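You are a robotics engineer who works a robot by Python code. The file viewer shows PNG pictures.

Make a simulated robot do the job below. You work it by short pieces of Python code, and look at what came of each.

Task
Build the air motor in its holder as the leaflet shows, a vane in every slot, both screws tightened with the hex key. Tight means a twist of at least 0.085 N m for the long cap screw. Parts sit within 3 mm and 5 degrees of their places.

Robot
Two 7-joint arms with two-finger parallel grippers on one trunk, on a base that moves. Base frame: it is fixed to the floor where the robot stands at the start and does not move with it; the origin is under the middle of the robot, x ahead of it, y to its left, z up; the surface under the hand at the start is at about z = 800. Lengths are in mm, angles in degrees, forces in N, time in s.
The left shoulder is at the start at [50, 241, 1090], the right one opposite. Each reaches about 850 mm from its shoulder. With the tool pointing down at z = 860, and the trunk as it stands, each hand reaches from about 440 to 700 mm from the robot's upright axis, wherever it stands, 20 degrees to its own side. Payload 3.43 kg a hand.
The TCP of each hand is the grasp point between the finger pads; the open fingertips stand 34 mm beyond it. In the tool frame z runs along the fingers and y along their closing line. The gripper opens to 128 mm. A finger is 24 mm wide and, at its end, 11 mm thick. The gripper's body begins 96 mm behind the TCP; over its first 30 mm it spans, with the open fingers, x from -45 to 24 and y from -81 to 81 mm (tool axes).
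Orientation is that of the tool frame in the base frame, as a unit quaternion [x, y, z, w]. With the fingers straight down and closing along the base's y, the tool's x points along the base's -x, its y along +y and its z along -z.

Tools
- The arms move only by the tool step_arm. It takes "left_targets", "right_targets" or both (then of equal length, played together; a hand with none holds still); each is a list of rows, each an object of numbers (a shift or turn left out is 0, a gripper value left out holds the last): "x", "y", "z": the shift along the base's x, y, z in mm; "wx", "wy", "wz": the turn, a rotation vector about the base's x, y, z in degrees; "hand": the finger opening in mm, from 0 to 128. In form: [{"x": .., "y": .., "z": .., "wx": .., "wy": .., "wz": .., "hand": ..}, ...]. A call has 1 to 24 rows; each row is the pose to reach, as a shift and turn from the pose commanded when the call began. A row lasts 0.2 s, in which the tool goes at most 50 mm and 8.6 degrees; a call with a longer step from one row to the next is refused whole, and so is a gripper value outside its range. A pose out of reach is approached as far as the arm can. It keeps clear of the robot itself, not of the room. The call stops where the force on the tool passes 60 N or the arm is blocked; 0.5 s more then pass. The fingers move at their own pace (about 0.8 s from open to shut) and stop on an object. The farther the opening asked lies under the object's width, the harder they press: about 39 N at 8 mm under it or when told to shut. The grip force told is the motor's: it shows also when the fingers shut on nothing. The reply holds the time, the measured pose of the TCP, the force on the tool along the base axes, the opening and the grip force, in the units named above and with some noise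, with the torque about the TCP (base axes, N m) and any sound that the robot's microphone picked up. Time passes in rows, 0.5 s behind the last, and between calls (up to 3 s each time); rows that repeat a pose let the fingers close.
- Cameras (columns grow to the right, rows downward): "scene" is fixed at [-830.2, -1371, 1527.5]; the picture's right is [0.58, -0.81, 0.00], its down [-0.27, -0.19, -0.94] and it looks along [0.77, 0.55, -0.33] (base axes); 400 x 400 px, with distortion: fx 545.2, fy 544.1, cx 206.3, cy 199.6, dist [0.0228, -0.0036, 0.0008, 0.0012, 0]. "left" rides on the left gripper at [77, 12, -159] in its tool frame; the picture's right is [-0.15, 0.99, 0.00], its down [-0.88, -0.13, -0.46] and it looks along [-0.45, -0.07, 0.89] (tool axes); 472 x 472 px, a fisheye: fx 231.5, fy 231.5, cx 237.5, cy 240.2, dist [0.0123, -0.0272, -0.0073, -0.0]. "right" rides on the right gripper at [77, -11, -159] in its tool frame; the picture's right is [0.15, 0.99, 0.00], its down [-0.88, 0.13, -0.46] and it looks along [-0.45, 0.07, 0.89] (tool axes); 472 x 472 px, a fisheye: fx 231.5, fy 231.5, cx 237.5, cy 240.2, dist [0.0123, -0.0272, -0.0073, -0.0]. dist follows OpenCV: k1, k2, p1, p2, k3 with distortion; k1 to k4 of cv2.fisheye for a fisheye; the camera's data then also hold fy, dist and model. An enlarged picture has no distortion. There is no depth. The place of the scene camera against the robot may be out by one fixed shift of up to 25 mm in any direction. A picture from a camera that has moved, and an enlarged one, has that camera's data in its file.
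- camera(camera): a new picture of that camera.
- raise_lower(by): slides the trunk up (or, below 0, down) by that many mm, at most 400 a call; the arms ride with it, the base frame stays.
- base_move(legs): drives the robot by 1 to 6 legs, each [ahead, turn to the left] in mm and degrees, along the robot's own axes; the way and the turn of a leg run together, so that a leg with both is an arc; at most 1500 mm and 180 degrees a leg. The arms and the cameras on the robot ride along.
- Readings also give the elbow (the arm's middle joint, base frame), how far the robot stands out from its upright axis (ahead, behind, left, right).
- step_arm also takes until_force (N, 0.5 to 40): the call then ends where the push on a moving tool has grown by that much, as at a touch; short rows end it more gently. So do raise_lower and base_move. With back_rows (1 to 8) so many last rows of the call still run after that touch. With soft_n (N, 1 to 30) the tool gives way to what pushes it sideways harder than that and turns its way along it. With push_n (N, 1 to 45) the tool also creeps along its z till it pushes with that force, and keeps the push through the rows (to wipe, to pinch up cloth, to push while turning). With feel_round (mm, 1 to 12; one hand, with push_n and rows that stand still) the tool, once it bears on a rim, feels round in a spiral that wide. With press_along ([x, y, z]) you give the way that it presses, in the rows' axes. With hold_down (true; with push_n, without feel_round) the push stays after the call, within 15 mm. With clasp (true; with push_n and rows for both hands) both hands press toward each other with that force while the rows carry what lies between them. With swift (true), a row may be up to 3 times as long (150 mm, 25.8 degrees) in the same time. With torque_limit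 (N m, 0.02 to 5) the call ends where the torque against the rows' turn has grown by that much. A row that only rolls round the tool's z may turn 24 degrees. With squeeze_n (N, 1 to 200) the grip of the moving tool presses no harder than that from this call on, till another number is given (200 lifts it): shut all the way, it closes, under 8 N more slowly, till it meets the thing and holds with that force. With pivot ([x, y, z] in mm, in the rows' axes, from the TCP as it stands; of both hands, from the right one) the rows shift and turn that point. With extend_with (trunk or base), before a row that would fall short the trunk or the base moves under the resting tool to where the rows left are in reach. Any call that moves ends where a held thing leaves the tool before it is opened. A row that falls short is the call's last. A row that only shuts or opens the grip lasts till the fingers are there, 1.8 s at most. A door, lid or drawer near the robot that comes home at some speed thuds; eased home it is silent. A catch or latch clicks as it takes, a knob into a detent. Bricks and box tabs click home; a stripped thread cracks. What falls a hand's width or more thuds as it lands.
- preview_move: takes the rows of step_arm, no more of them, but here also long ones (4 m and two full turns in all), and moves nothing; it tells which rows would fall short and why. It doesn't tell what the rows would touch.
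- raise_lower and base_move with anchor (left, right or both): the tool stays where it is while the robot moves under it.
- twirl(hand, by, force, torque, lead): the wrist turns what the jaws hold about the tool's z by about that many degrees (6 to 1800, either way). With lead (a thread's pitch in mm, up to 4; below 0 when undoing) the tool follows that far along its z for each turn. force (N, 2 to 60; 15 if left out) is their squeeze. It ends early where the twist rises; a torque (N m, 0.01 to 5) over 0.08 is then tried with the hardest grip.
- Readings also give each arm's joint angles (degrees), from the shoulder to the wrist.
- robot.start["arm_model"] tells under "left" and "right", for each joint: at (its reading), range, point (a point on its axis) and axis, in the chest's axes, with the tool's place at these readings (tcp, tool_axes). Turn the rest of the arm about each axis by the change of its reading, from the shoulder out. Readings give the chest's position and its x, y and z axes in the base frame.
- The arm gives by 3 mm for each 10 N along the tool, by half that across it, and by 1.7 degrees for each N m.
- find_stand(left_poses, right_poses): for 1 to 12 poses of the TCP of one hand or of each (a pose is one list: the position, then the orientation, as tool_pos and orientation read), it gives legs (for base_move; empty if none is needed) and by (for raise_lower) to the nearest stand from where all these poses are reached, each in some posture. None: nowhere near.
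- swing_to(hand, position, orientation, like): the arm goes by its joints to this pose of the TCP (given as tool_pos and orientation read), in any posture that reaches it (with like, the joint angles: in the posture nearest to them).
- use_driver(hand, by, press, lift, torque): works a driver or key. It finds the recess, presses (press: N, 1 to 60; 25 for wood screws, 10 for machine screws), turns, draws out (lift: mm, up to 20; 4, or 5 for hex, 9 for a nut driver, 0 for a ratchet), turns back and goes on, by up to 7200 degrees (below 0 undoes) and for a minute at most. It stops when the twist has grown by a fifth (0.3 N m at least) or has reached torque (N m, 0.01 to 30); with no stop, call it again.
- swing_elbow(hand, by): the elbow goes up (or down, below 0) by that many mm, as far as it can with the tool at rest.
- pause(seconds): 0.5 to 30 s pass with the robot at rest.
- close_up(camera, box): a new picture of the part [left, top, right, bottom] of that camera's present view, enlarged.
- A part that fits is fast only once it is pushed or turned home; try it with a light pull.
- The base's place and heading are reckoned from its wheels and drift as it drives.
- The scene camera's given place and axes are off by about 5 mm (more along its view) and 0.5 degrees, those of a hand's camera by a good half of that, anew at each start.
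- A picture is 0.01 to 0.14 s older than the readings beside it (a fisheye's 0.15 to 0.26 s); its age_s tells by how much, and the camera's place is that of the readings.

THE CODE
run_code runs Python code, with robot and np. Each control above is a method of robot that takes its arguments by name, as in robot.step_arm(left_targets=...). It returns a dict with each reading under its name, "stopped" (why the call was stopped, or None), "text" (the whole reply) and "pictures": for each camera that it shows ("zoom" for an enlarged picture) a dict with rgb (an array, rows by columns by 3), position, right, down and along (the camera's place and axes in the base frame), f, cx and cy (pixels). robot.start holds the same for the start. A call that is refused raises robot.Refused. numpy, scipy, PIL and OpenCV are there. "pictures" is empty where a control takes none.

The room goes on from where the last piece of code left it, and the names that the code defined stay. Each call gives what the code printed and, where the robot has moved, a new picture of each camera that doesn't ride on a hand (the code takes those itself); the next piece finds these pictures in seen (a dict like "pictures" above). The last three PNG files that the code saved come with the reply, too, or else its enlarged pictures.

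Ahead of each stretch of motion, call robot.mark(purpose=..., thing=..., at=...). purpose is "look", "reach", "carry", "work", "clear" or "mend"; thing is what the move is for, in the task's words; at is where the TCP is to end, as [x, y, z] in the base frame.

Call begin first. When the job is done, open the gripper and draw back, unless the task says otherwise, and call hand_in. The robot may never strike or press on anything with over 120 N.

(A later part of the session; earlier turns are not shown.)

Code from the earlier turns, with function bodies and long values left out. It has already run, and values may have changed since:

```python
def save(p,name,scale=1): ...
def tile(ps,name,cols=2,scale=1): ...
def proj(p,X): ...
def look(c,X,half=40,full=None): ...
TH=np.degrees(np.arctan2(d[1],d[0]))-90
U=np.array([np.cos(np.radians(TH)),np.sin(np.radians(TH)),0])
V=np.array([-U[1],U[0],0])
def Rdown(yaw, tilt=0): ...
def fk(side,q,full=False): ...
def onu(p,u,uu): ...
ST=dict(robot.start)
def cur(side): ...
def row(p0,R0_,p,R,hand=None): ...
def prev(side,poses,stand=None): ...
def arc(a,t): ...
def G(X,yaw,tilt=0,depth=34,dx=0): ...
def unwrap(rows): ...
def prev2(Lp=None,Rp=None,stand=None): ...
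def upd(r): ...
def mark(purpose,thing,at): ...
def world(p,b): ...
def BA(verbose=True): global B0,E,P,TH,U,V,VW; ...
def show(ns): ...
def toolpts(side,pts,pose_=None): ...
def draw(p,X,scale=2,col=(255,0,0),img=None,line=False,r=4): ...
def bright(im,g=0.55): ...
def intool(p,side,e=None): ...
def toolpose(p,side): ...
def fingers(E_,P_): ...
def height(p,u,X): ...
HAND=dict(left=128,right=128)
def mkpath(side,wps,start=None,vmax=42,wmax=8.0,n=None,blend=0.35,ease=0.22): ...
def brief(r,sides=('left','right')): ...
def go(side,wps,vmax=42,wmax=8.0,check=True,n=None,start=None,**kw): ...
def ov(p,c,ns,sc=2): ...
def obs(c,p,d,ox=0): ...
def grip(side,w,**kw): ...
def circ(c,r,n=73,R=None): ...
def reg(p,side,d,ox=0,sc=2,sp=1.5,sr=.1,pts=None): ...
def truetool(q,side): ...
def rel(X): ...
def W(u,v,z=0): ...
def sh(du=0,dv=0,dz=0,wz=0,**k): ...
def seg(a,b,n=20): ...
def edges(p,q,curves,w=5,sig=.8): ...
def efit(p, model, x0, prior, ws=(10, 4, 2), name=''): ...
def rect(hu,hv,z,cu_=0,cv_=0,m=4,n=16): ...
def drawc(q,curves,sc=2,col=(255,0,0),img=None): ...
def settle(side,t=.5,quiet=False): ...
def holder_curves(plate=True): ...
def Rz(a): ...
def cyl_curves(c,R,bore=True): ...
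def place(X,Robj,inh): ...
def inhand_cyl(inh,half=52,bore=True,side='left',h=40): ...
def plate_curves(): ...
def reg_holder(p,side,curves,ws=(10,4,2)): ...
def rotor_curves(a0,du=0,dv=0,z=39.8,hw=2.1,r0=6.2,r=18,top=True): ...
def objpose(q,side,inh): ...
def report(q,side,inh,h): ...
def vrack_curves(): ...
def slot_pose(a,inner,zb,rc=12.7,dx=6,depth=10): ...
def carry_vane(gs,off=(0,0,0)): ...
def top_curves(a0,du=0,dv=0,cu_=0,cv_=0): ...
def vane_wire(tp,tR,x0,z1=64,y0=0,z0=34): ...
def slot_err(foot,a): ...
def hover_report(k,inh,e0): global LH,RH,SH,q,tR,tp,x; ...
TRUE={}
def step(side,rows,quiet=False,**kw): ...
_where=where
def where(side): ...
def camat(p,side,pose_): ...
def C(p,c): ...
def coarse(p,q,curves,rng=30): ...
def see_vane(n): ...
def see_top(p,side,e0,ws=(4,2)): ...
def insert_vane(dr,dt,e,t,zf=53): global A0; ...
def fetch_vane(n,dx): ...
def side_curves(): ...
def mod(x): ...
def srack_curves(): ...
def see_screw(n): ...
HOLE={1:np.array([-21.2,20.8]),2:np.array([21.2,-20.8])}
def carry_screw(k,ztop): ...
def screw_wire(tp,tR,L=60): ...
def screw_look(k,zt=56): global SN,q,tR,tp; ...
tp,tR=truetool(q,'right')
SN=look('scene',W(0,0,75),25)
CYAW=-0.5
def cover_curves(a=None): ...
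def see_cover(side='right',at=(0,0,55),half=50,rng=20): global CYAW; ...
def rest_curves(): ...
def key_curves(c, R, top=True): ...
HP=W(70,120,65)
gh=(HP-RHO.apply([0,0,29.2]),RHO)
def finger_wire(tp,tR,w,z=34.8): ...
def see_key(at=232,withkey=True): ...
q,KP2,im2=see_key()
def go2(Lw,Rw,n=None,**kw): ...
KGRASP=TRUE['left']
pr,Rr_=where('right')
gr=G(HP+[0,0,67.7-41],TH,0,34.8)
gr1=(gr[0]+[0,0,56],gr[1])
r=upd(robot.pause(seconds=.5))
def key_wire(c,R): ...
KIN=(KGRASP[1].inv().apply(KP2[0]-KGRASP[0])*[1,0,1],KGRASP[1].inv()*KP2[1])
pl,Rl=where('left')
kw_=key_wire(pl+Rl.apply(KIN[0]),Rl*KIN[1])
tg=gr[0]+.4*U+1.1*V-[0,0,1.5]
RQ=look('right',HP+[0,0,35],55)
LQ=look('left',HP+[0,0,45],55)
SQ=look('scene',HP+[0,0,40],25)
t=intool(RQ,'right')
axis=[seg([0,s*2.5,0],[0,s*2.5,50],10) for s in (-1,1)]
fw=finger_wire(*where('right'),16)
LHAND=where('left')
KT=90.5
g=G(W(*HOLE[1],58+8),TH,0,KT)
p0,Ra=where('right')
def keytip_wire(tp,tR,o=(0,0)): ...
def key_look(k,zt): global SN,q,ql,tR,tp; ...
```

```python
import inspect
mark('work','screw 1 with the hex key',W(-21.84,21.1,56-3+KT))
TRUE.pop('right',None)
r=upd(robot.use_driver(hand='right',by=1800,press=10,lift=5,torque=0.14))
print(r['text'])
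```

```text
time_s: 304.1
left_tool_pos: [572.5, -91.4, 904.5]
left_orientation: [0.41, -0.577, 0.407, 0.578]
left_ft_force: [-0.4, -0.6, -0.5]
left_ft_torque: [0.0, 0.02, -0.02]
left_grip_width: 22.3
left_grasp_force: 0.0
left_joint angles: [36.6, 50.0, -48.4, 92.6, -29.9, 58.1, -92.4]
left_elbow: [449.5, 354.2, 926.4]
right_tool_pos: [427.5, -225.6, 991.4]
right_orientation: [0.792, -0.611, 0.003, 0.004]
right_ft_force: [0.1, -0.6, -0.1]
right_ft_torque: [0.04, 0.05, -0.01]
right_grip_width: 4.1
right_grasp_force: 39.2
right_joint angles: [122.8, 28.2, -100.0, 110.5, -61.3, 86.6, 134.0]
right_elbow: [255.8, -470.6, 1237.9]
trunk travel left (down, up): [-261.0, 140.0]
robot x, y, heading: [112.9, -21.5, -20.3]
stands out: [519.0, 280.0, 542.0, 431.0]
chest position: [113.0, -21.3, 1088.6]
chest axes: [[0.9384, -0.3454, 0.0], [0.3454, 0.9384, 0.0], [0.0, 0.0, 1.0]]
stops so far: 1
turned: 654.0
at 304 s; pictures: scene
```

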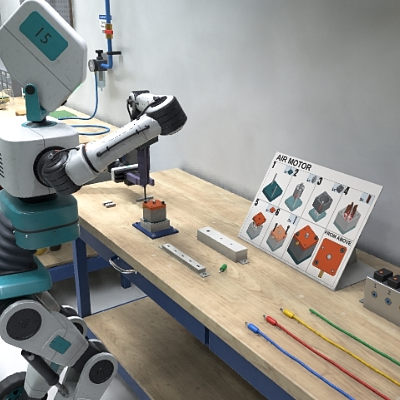

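```python
print(r['stopped'], {k:v for k,v in r.items() if k not in ('text','pictures') and not k.startswith(('left','right'))})
key_look(1,56)
```

```text
None {'stopped': None, 'time_s': 304.1, 'trunk travel left (down, up)': [-261.0, 140.0], 'robot x, y, heading': [112.9, -21.5, -20.3], 'stands out': [519.0, 280.0, 542.0, 431.0], 'chest position': [113.0, -21.3, 1088.6], 'chest axes': [[0.9384, -0.3454, 0.0], [0.3454, 0.9384, 0.0], [0.0, 0.0, 1.0]], 'stops so far': 1, 'turned': 654.0}
fit cover (-1, 8) [ 0.19 -0.4   1.47 -0.02 -0.01 -0.    0.12] inl 83 / 107 med 0.2
tool [-21.62  19.65 150.89] tip [-21.23  18.83  60.4 ] hole [-20.97  21.03] lean [ 0.06 -0.57]
at 304 s; pictures: a.png, b.png, c.png
```

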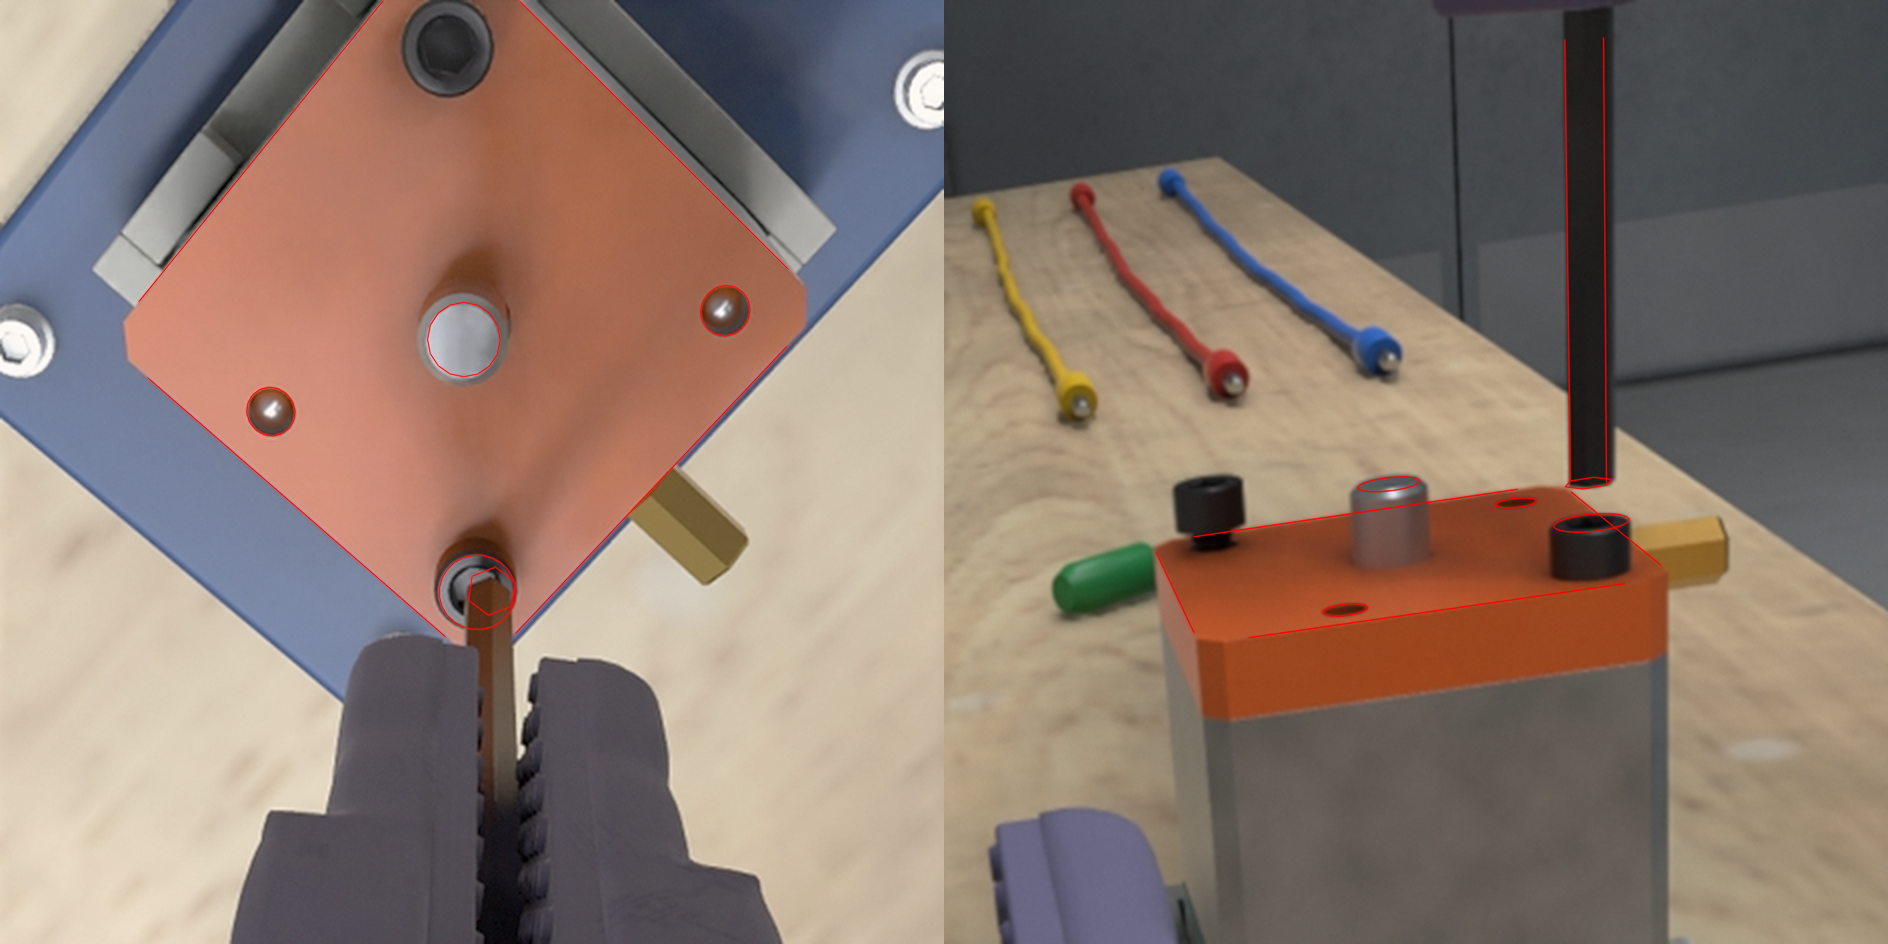

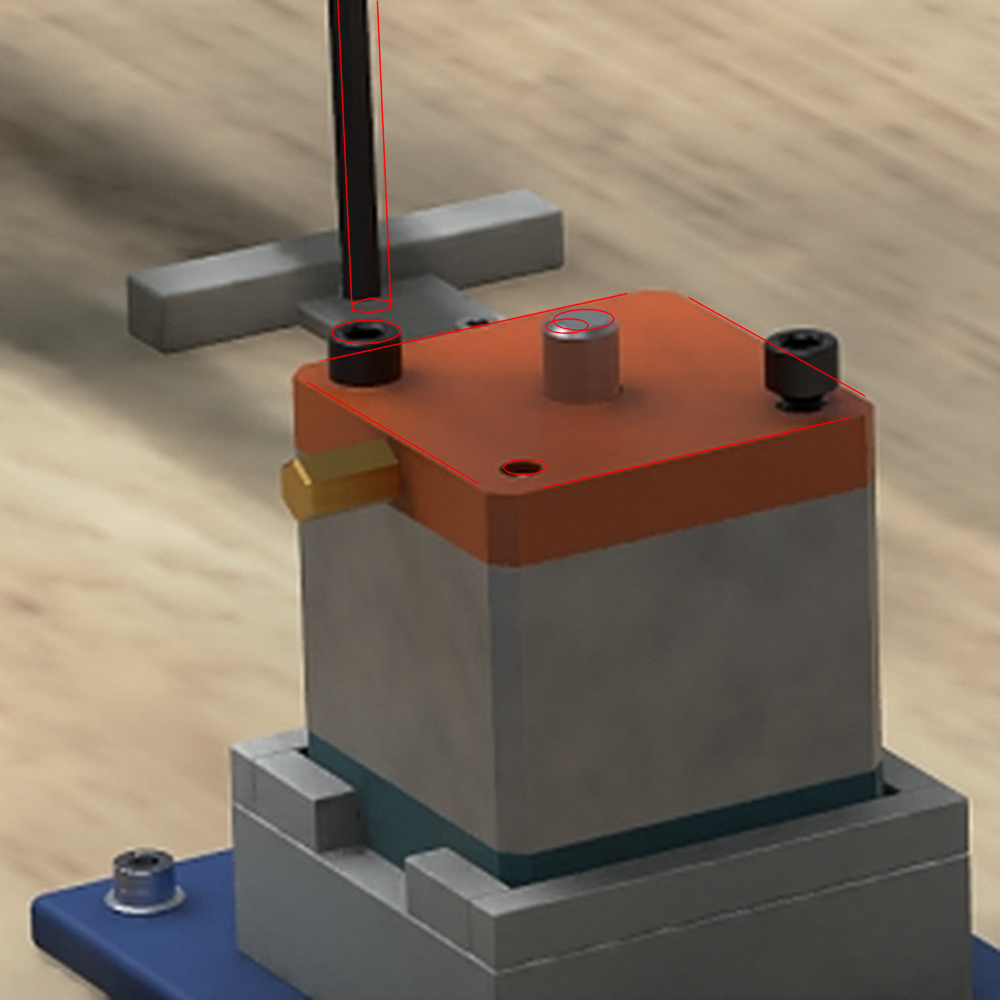

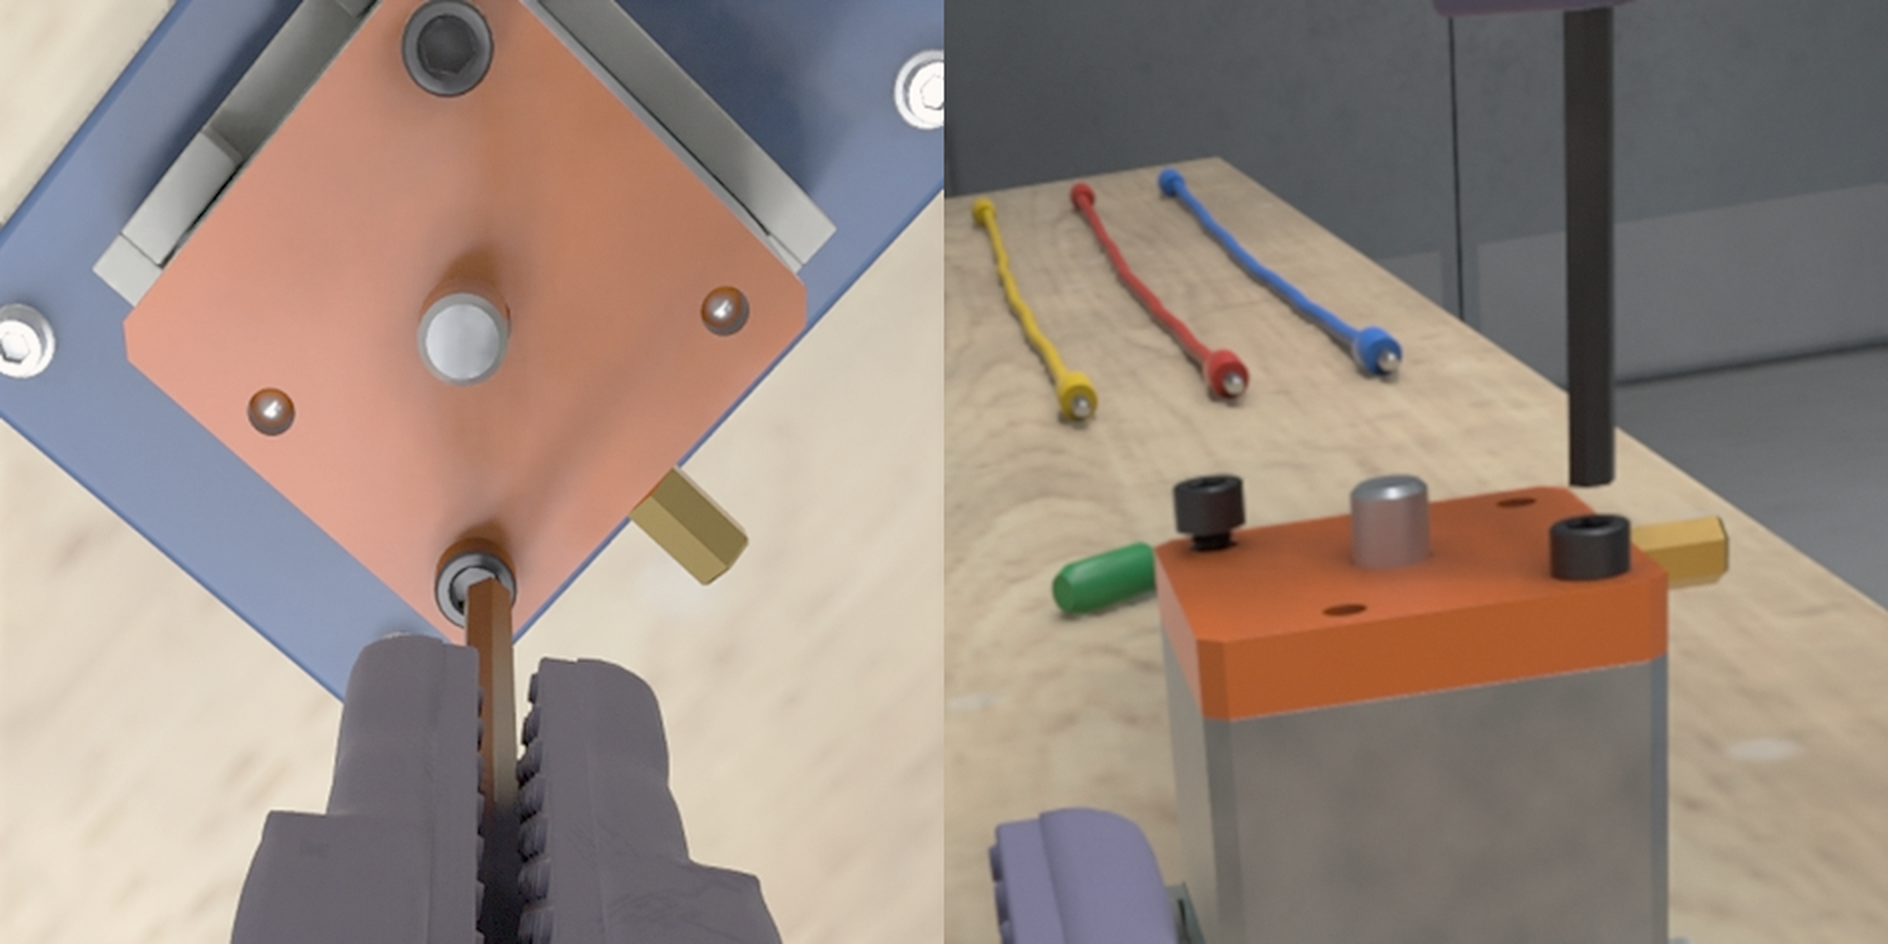

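```python
print(robot.start['arm_model']['right'] if False else [j['range'] for j in robot.start['arm_model']['right']['joints']] if 'joints' in robot.start['arm_model']['right'] else robot.start['arm_model']['right'].keys())
def yaw_of(R):
    x=R.apply([1,0,0]); return np.degrees(np.arctan2(-x[1],-x[0]))
KTIP=np.array([-1.2,0,KT])
def keypose(k,z,yaw):
    R=Rdown(yaw,0); return (W(*HOLE[k],z)-R.apply(KTIP),R)
TRUE['right']=(tp,_where('right')[1])
y0=yaw_of(TRUE['right'][1]); print(y0)
tgt=keypose(1,61.5,y0+120)
mark('work','screw 1 with the hex key',tgt[0])
r=go('right',[keypose(1,61.5,y0+60),tgt])
print(rel(_where('right')[0]))
```

```text
dict_keys(['at', 'range', 'point', 'axis', 'slides', 'tcp', 'tool_axes'])
104.82942047857775
time_s: 308.3 | R.tool_pos: [430.5, -222.0, 992.7] | R.orientation: [0.924, 0.382, 0.001, 0.001] | R.ft_force: [1.0, 1.1, -0.6] | R.ft_torque: [0.02, -0.04, -0.02] | R.grip_width: 4.1 | R.grasp_force: 38.7 | R.joint angles: [108.6, 28.6, -84.1, 110.2, -69.6, 97.9, 18.7] | right joints allow a turn about the tool's z of: [190.0, -190.0] | stops so far: 1 | chest [113.1, -21.3, 1088.3]
[-19.99  23.74 153.48]
at 308 s; pictures: scene
```

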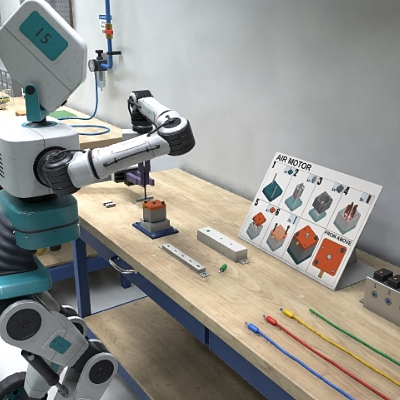

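```python
key_look(1,56); print('real tip',rel(tp+tR.apply(KTIP)))
```

```text
fit cover (-4, 2) [-0.05  0.2  -1.    0.01  0.    0.    0.18] inl 61 / 107 med 0.16
tool [-19.37  22.53 152.75] tip [-19.36  22.55  62.25] hole [-21.04  20.96] lean [0.01 0.01]
real tip [-19.88  21.47  62.25]
at 308 s; pictures: a.png, b.png, c.png
```

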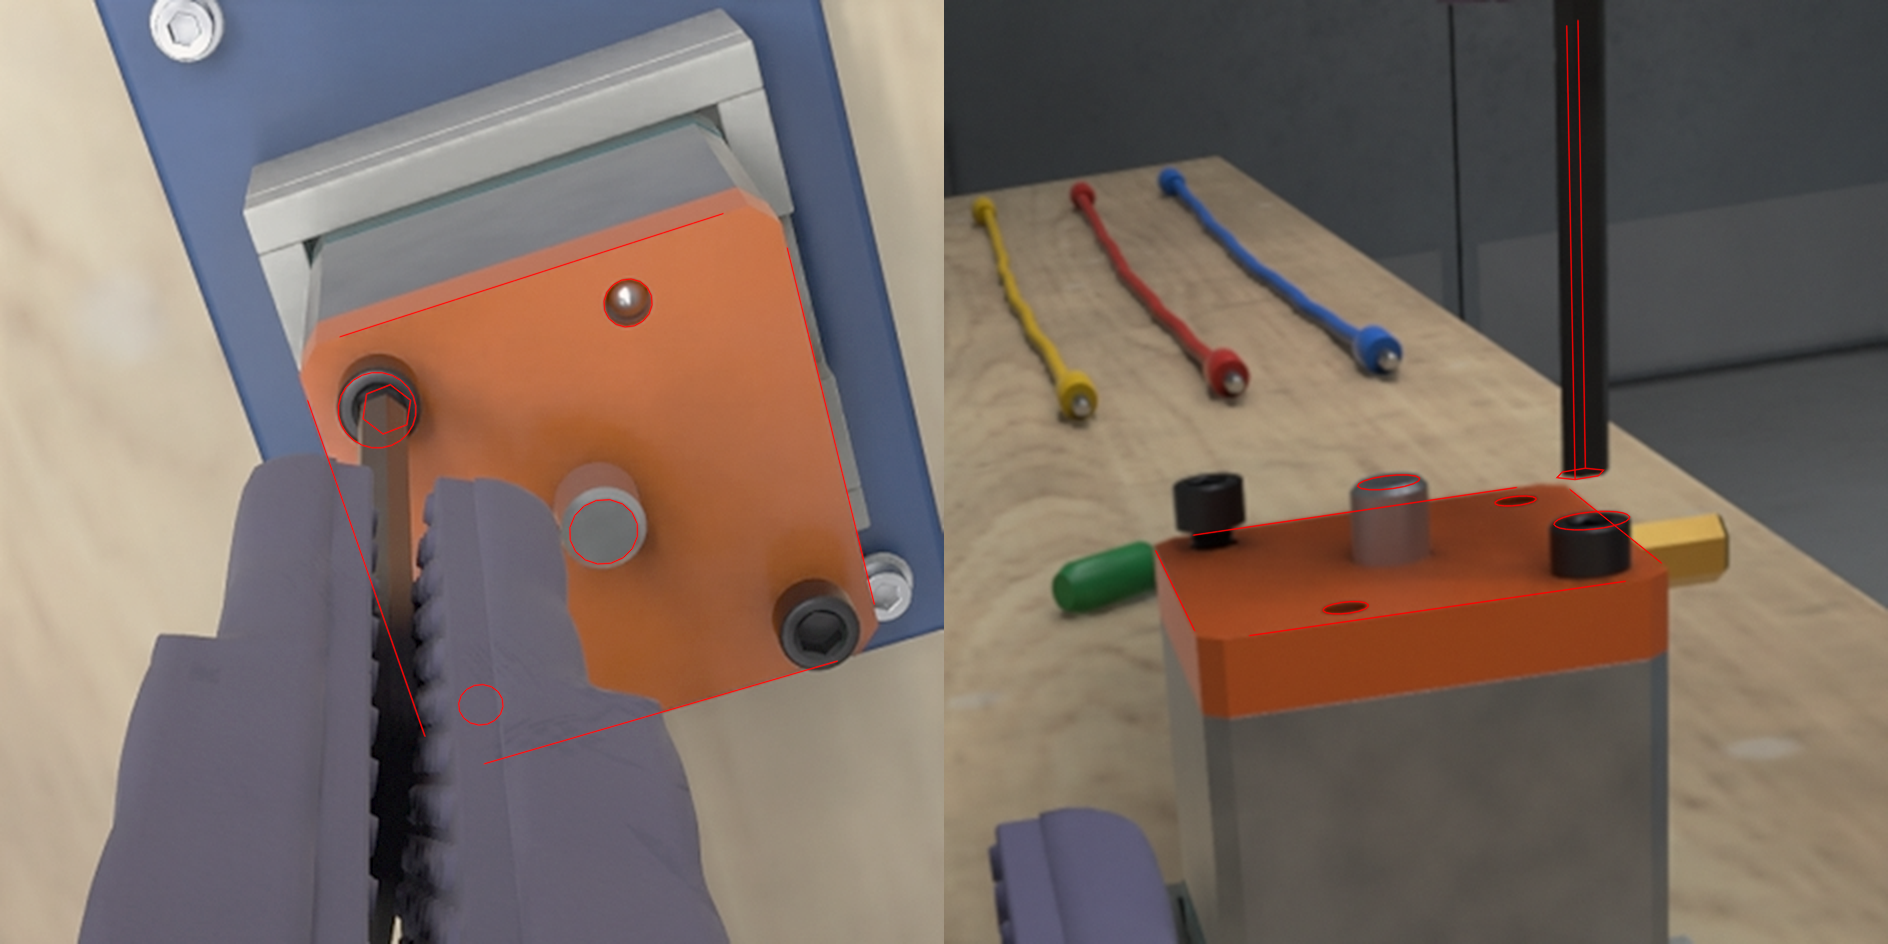

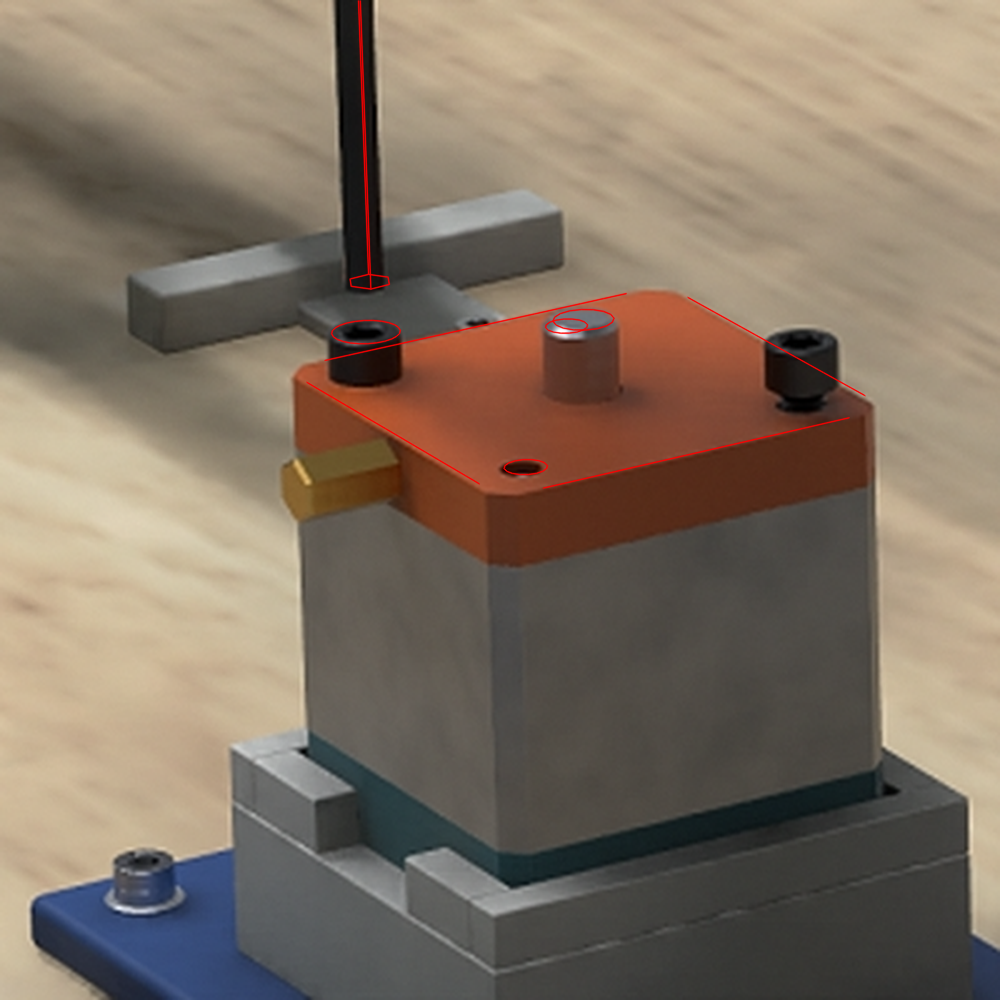

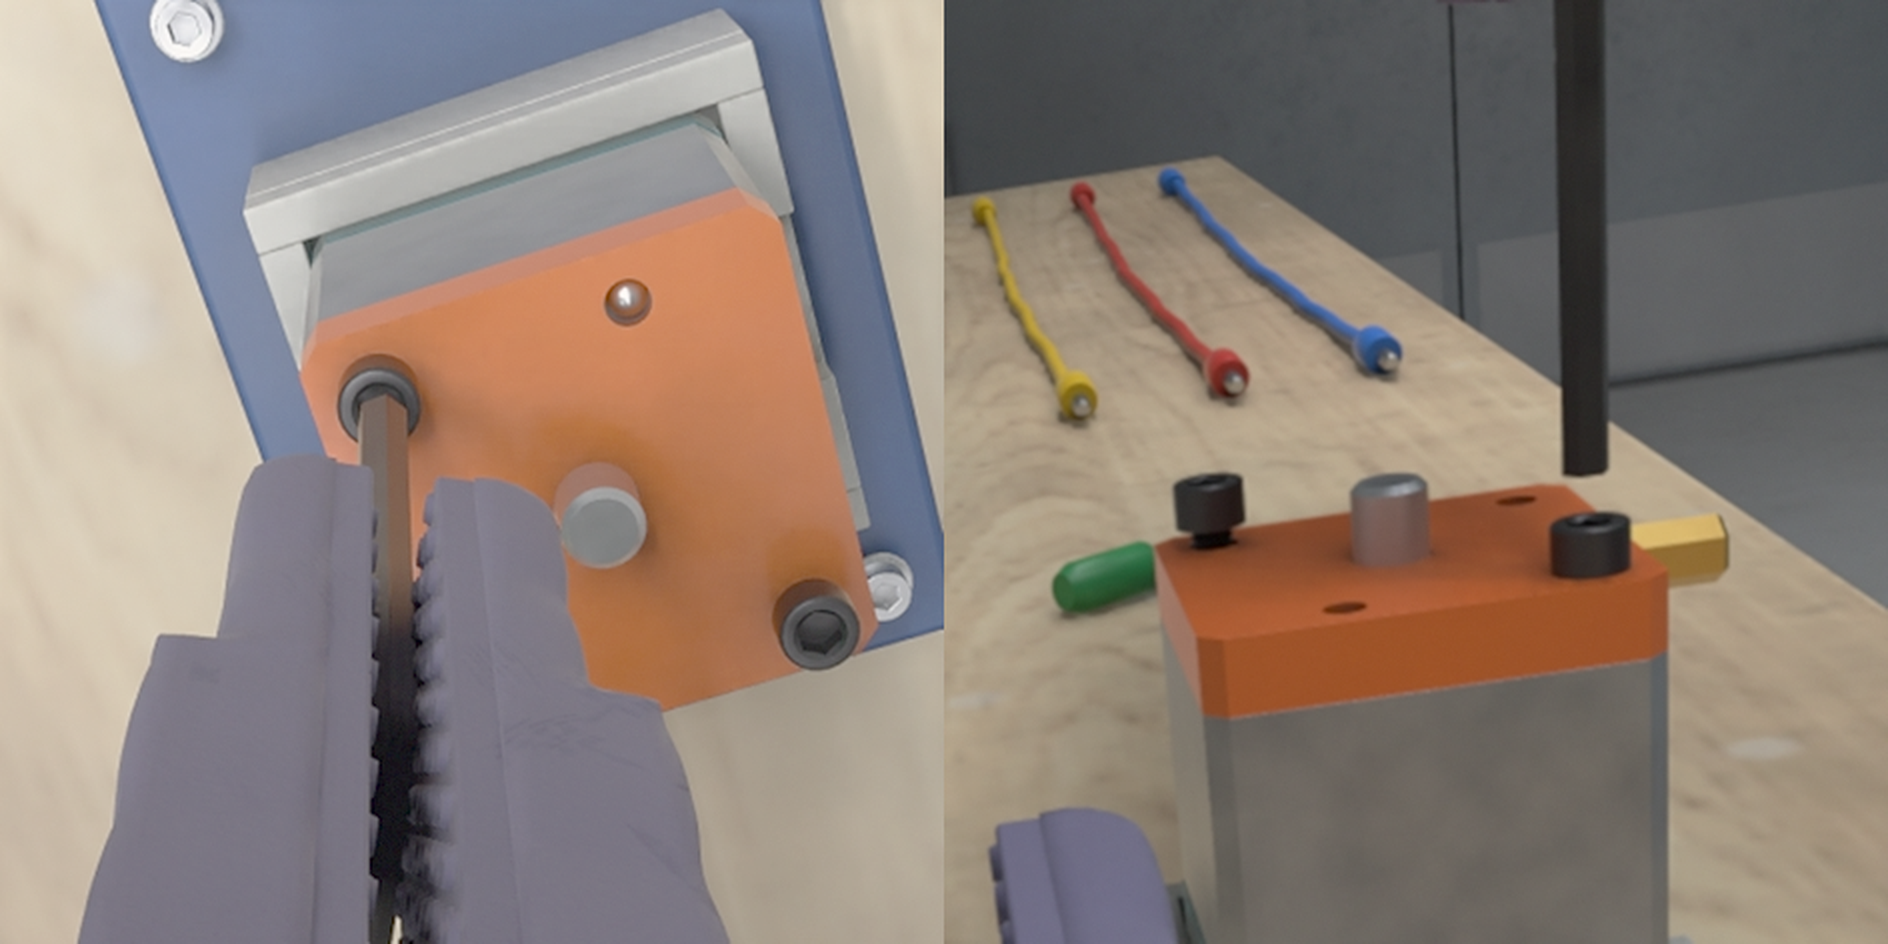

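```python
mark('work','screw 1 with the hex key',W(*HOLE[1],56-3+KT))
TRUE.pop('right',None)
r=upd(robot.use_driver(hand='right',by=720,press=10,lift=5,torque=0.14))
brief(r,('right',)); print(r['stopped'])
key_look(1,56); print('real tip',rel(tp+tR.apply(KTIP)))
```

```text
time_s: 321.4 | R.tool_pos: [430.6, -223.5, 981.8] | R.orientation: [0.818, -0.576, 0.002, 0.007] | R.ft_force: [-0.2, 0.9, 0.1] | R.ft_torque: [-0.02, 0.02, -0.01] | R.grip_width: 4.2 | R.grasp_force: 38.5 | R.joint angles: [117.3, 28.2, -95.5, 110.6, -65.0, 89.7, 131.0] | stops so far: 1 | turned: 53.0 | stopped: the twist has grown | chest [113.1, -21.3, 1088.1]
the twist has grown
fit cover (0, 10) [-0.01 -0.23  0.8  -0.01 -0.01  0.    0.33] inl 82 / 107 med 0.22
tool [-20.47  21.19 142.54] tip [-20.42  20.02  52.04] hole [-21.16  20.84] lean [-0.21 -0.71]
real tip [-21.17  20.96  52.03]
at 321 s; pictures: scene, a.png, b.png, c.png
```

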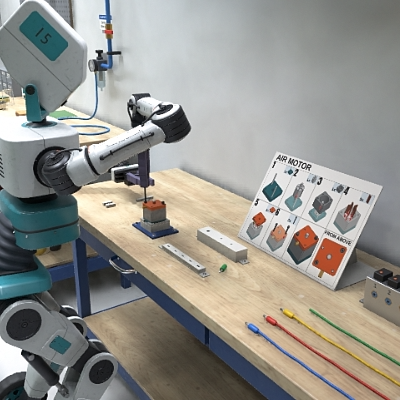

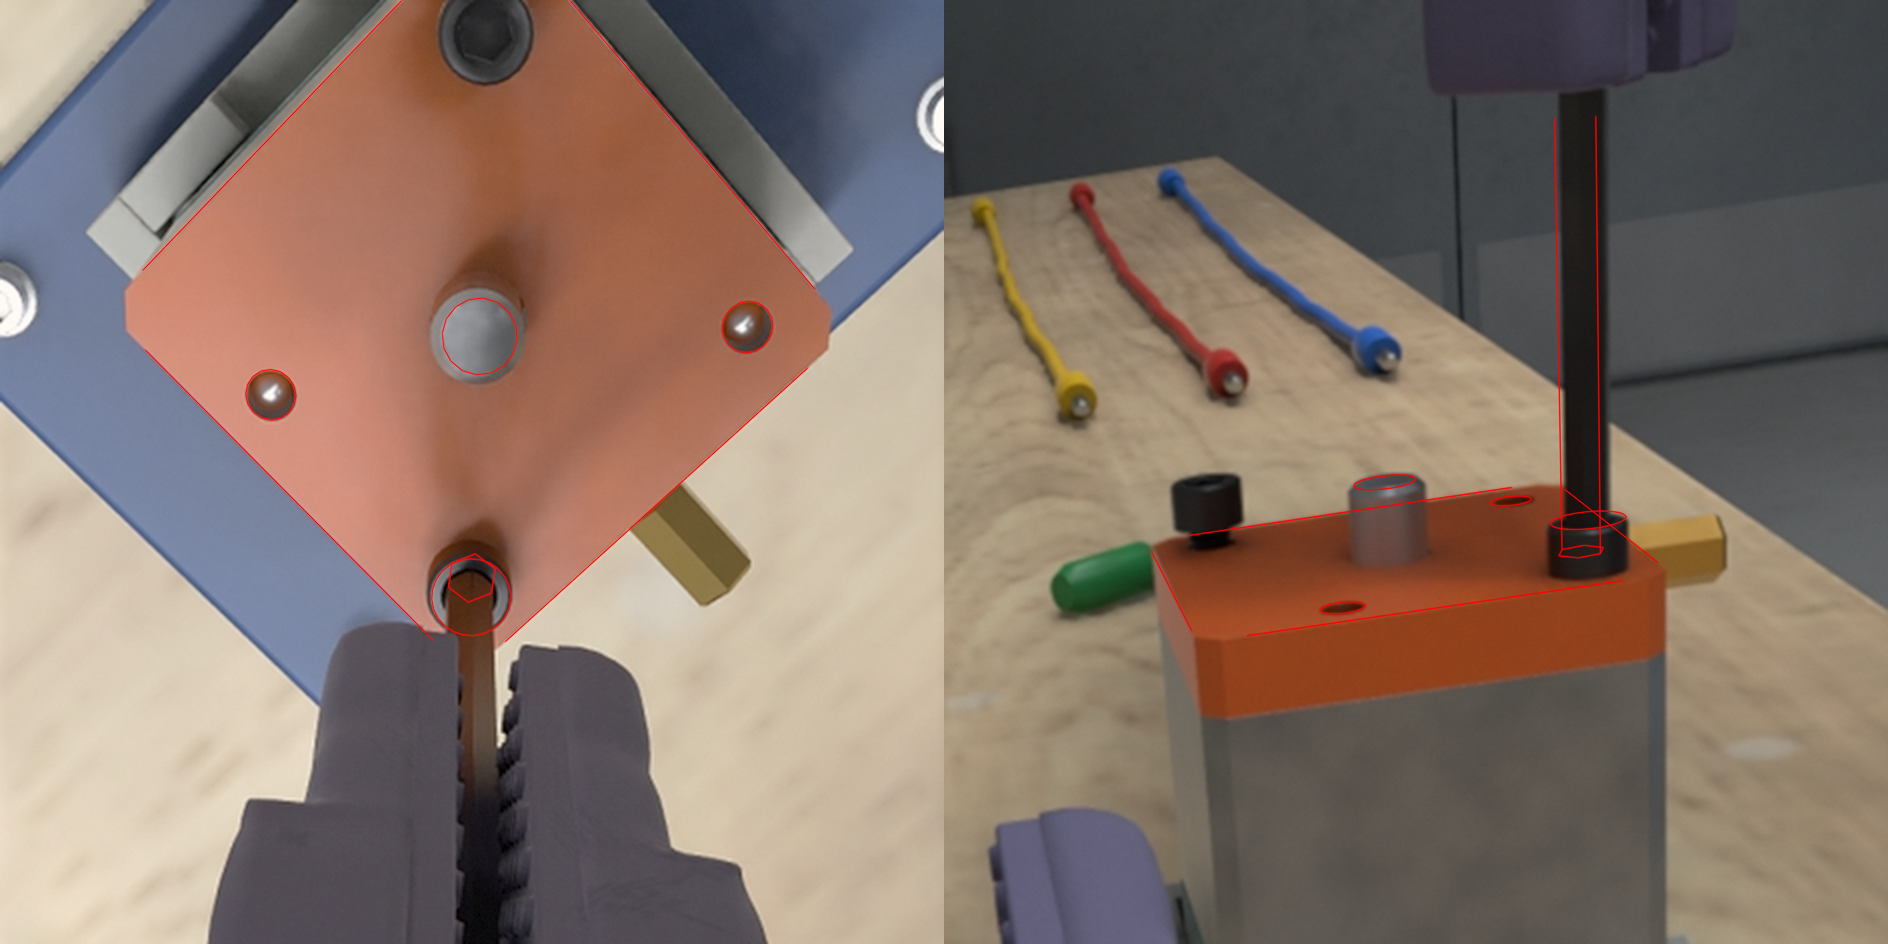

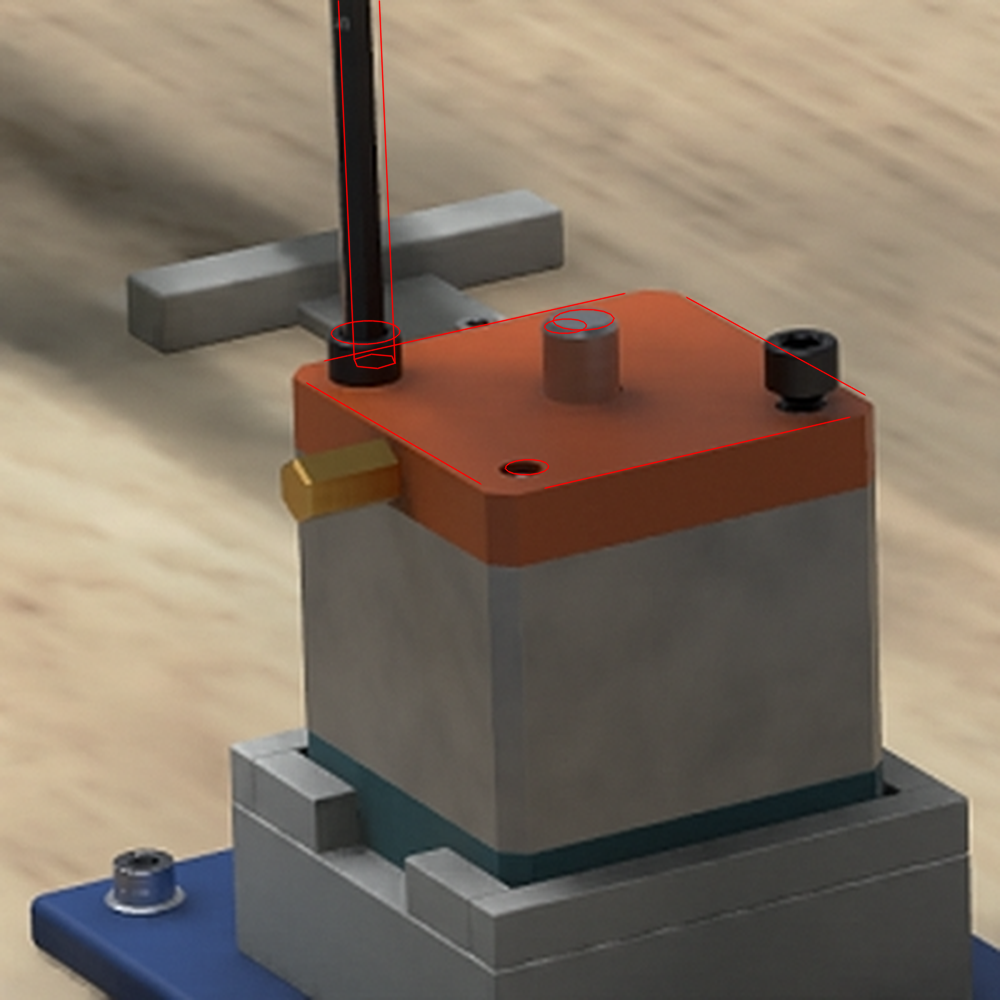

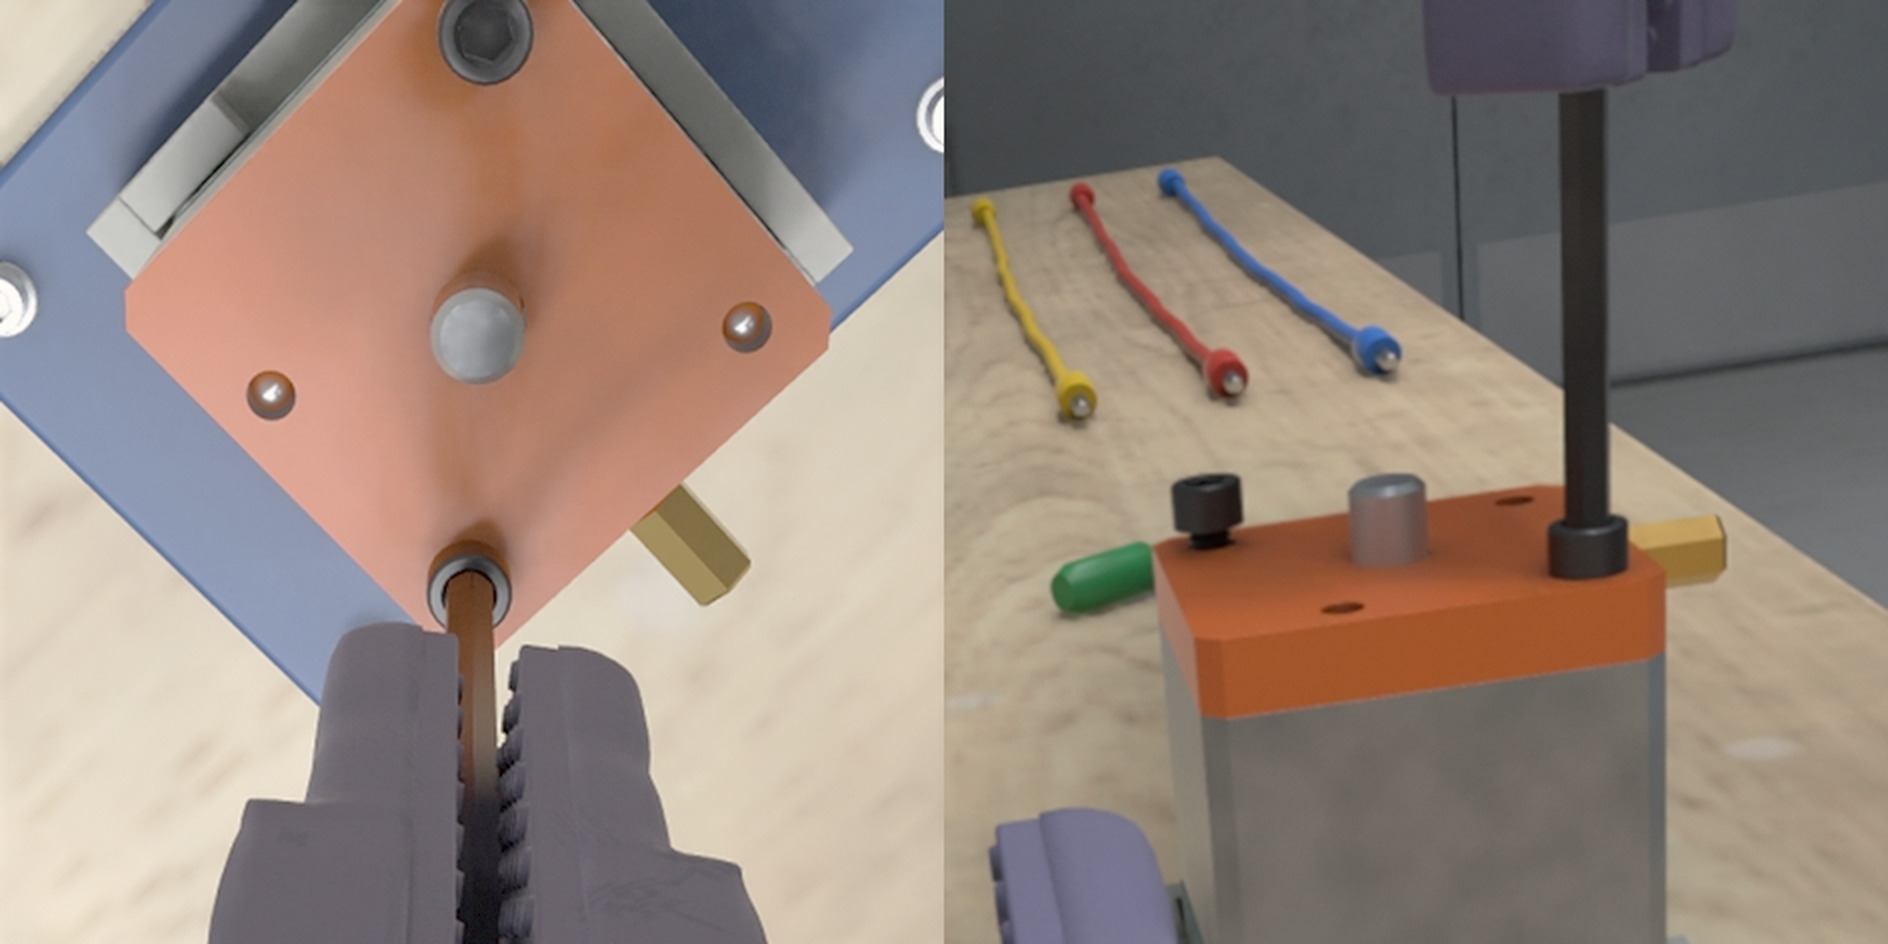

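```python
p0,R0=_where('right'); y_free=yaw_of(R0); tp1=tp.copy()
mark('work','screw 1 with the hex key',p0)
piv=[float(a) for a in R0.apply(KTIP)]
r=step('right',[dict(wz=-1.0*(i+1)) for i in range(20)],torque_limit=0.12,pivot=piv)
print(r['stopped'], 'turned',yaw_of(_where('right')[1])-y_free)
T=[robot.camera(camera='left') for i in range(1)]
print(T[0].keys())
```

```text
time_s: 323.4 | R.tool_pos: [430.4, -223.7, 981.8] | R.orientation: [0.784, -0.62, 0.002, 0.007] | R.ft_force: [0.9, 0.1, -1.8] | R.ft_torque: [0.03, -0.02, 0.04] | R.grip_width: 4.2 | R.grasp_force: 39.3 | R.joint angles: [117.9, 28.3, -96.2, 110.6, -64.7, 89.1, 137.1] | right joints allow a turn about the tool's z of: [70.0, -310.0] | stops so far: 1 | stopped in row 8 (right hand): the torque grew by the amount asked; the commanded pose is now the measured one | chest [113.1, -21.3, 1088.3]
stopped in row 8 (right hand): the torque grew by the amount asked; the commanded pose is now the measured one turned -6.312574744879285
dict_keys(['stopped', 'text', 'taken', 'pictures'])
at 323 s; pictures: scene
```

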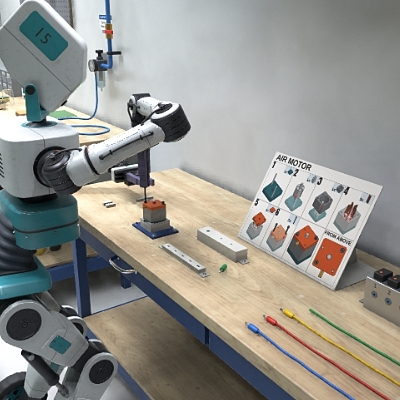

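```python
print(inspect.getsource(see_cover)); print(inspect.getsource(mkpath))
q=see_cover(at=(6,-6,55),half=48); tp,tR=truetool(q,'right'); print(rel(tp),rel(tp+tR.apply(KTIP)),HOLE,yaw_of(tR))
import cv2
def ortho(q,c,z,half=7,n=700):
    g=np.linspace(-half,half,n); uu,vv=np.meshgrid(g,g)
    X=W(c[0],c[1],z)+uu[...,None]*np.array([1,0,0])-vv[...,None]*np.array([0,1,0])
    return X
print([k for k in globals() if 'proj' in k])
```

```text
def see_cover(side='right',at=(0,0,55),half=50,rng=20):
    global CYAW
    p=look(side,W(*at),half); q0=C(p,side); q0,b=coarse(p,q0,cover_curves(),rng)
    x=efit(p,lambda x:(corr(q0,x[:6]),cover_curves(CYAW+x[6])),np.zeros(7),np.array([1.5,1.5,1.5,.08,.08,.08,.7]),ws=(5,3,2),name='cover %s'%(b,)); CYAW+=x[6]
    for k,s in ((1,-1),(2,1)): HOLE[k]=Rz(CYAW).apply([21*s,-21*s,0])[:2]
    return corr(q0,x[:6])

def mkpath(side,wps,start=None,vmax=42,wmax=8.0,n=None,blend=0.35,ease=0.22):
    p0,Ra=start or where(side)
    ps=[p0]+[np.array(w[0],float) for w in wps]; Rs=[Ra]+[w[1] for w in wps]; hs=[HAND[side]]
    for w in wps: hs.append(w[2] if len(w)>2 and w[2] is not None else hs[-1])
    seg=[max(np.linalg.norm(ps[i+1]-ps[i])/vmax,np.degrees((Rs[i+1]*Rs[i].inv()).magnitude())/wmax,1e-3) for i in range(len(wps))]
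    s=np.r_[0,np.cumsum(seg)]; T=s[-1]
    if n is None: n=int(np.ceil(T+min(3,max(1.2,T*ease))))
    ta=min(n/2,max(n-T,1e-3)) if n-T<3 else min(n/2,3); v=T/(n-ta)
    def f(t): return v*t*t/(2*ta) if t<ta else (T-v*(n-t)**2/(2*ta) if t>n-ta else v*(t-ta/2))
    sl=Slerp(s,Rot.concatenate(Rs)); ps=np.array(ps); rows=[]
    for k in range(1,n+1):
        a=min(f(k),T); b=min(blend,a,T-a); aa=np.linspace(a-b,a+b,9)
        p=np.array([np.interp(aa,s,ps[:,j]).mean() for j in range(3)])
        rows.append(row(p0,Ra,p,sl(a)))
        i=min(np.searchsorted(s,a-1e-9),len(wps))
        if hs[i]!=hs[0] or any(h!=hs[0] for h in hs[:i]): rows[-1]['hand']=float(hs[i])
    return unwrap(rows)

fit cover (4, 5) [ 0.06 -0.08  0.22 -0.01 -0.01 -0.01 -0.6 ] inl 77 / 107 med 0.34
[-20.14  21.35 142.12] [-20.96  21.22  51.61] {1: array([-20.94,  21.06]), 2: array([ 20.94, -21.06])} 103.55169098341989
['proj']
at 323 s; pictures: 654_zoom.png
```

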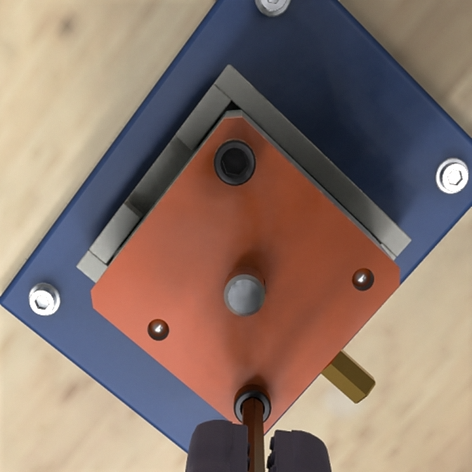

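```python
p2=look('right',W(*HOLE[2],59),12); q2=C(p2,'right')
X=ortho(q2,HOLE[2],59,8,800); uv=proj(q2,X.reshape(-1,3)).reshape(800,800,2).astype(np.float32)
im=cv2.remap(p2['rgb'],uv[...,0],uv[...,1],cv2.INTER_CUBIC)
im=np.clip((im.astype(float)-10)*3.0,0,255).astype(np.uint8); save(im,'a.png')
```

```text
at 323 s; pictures: a.png
```

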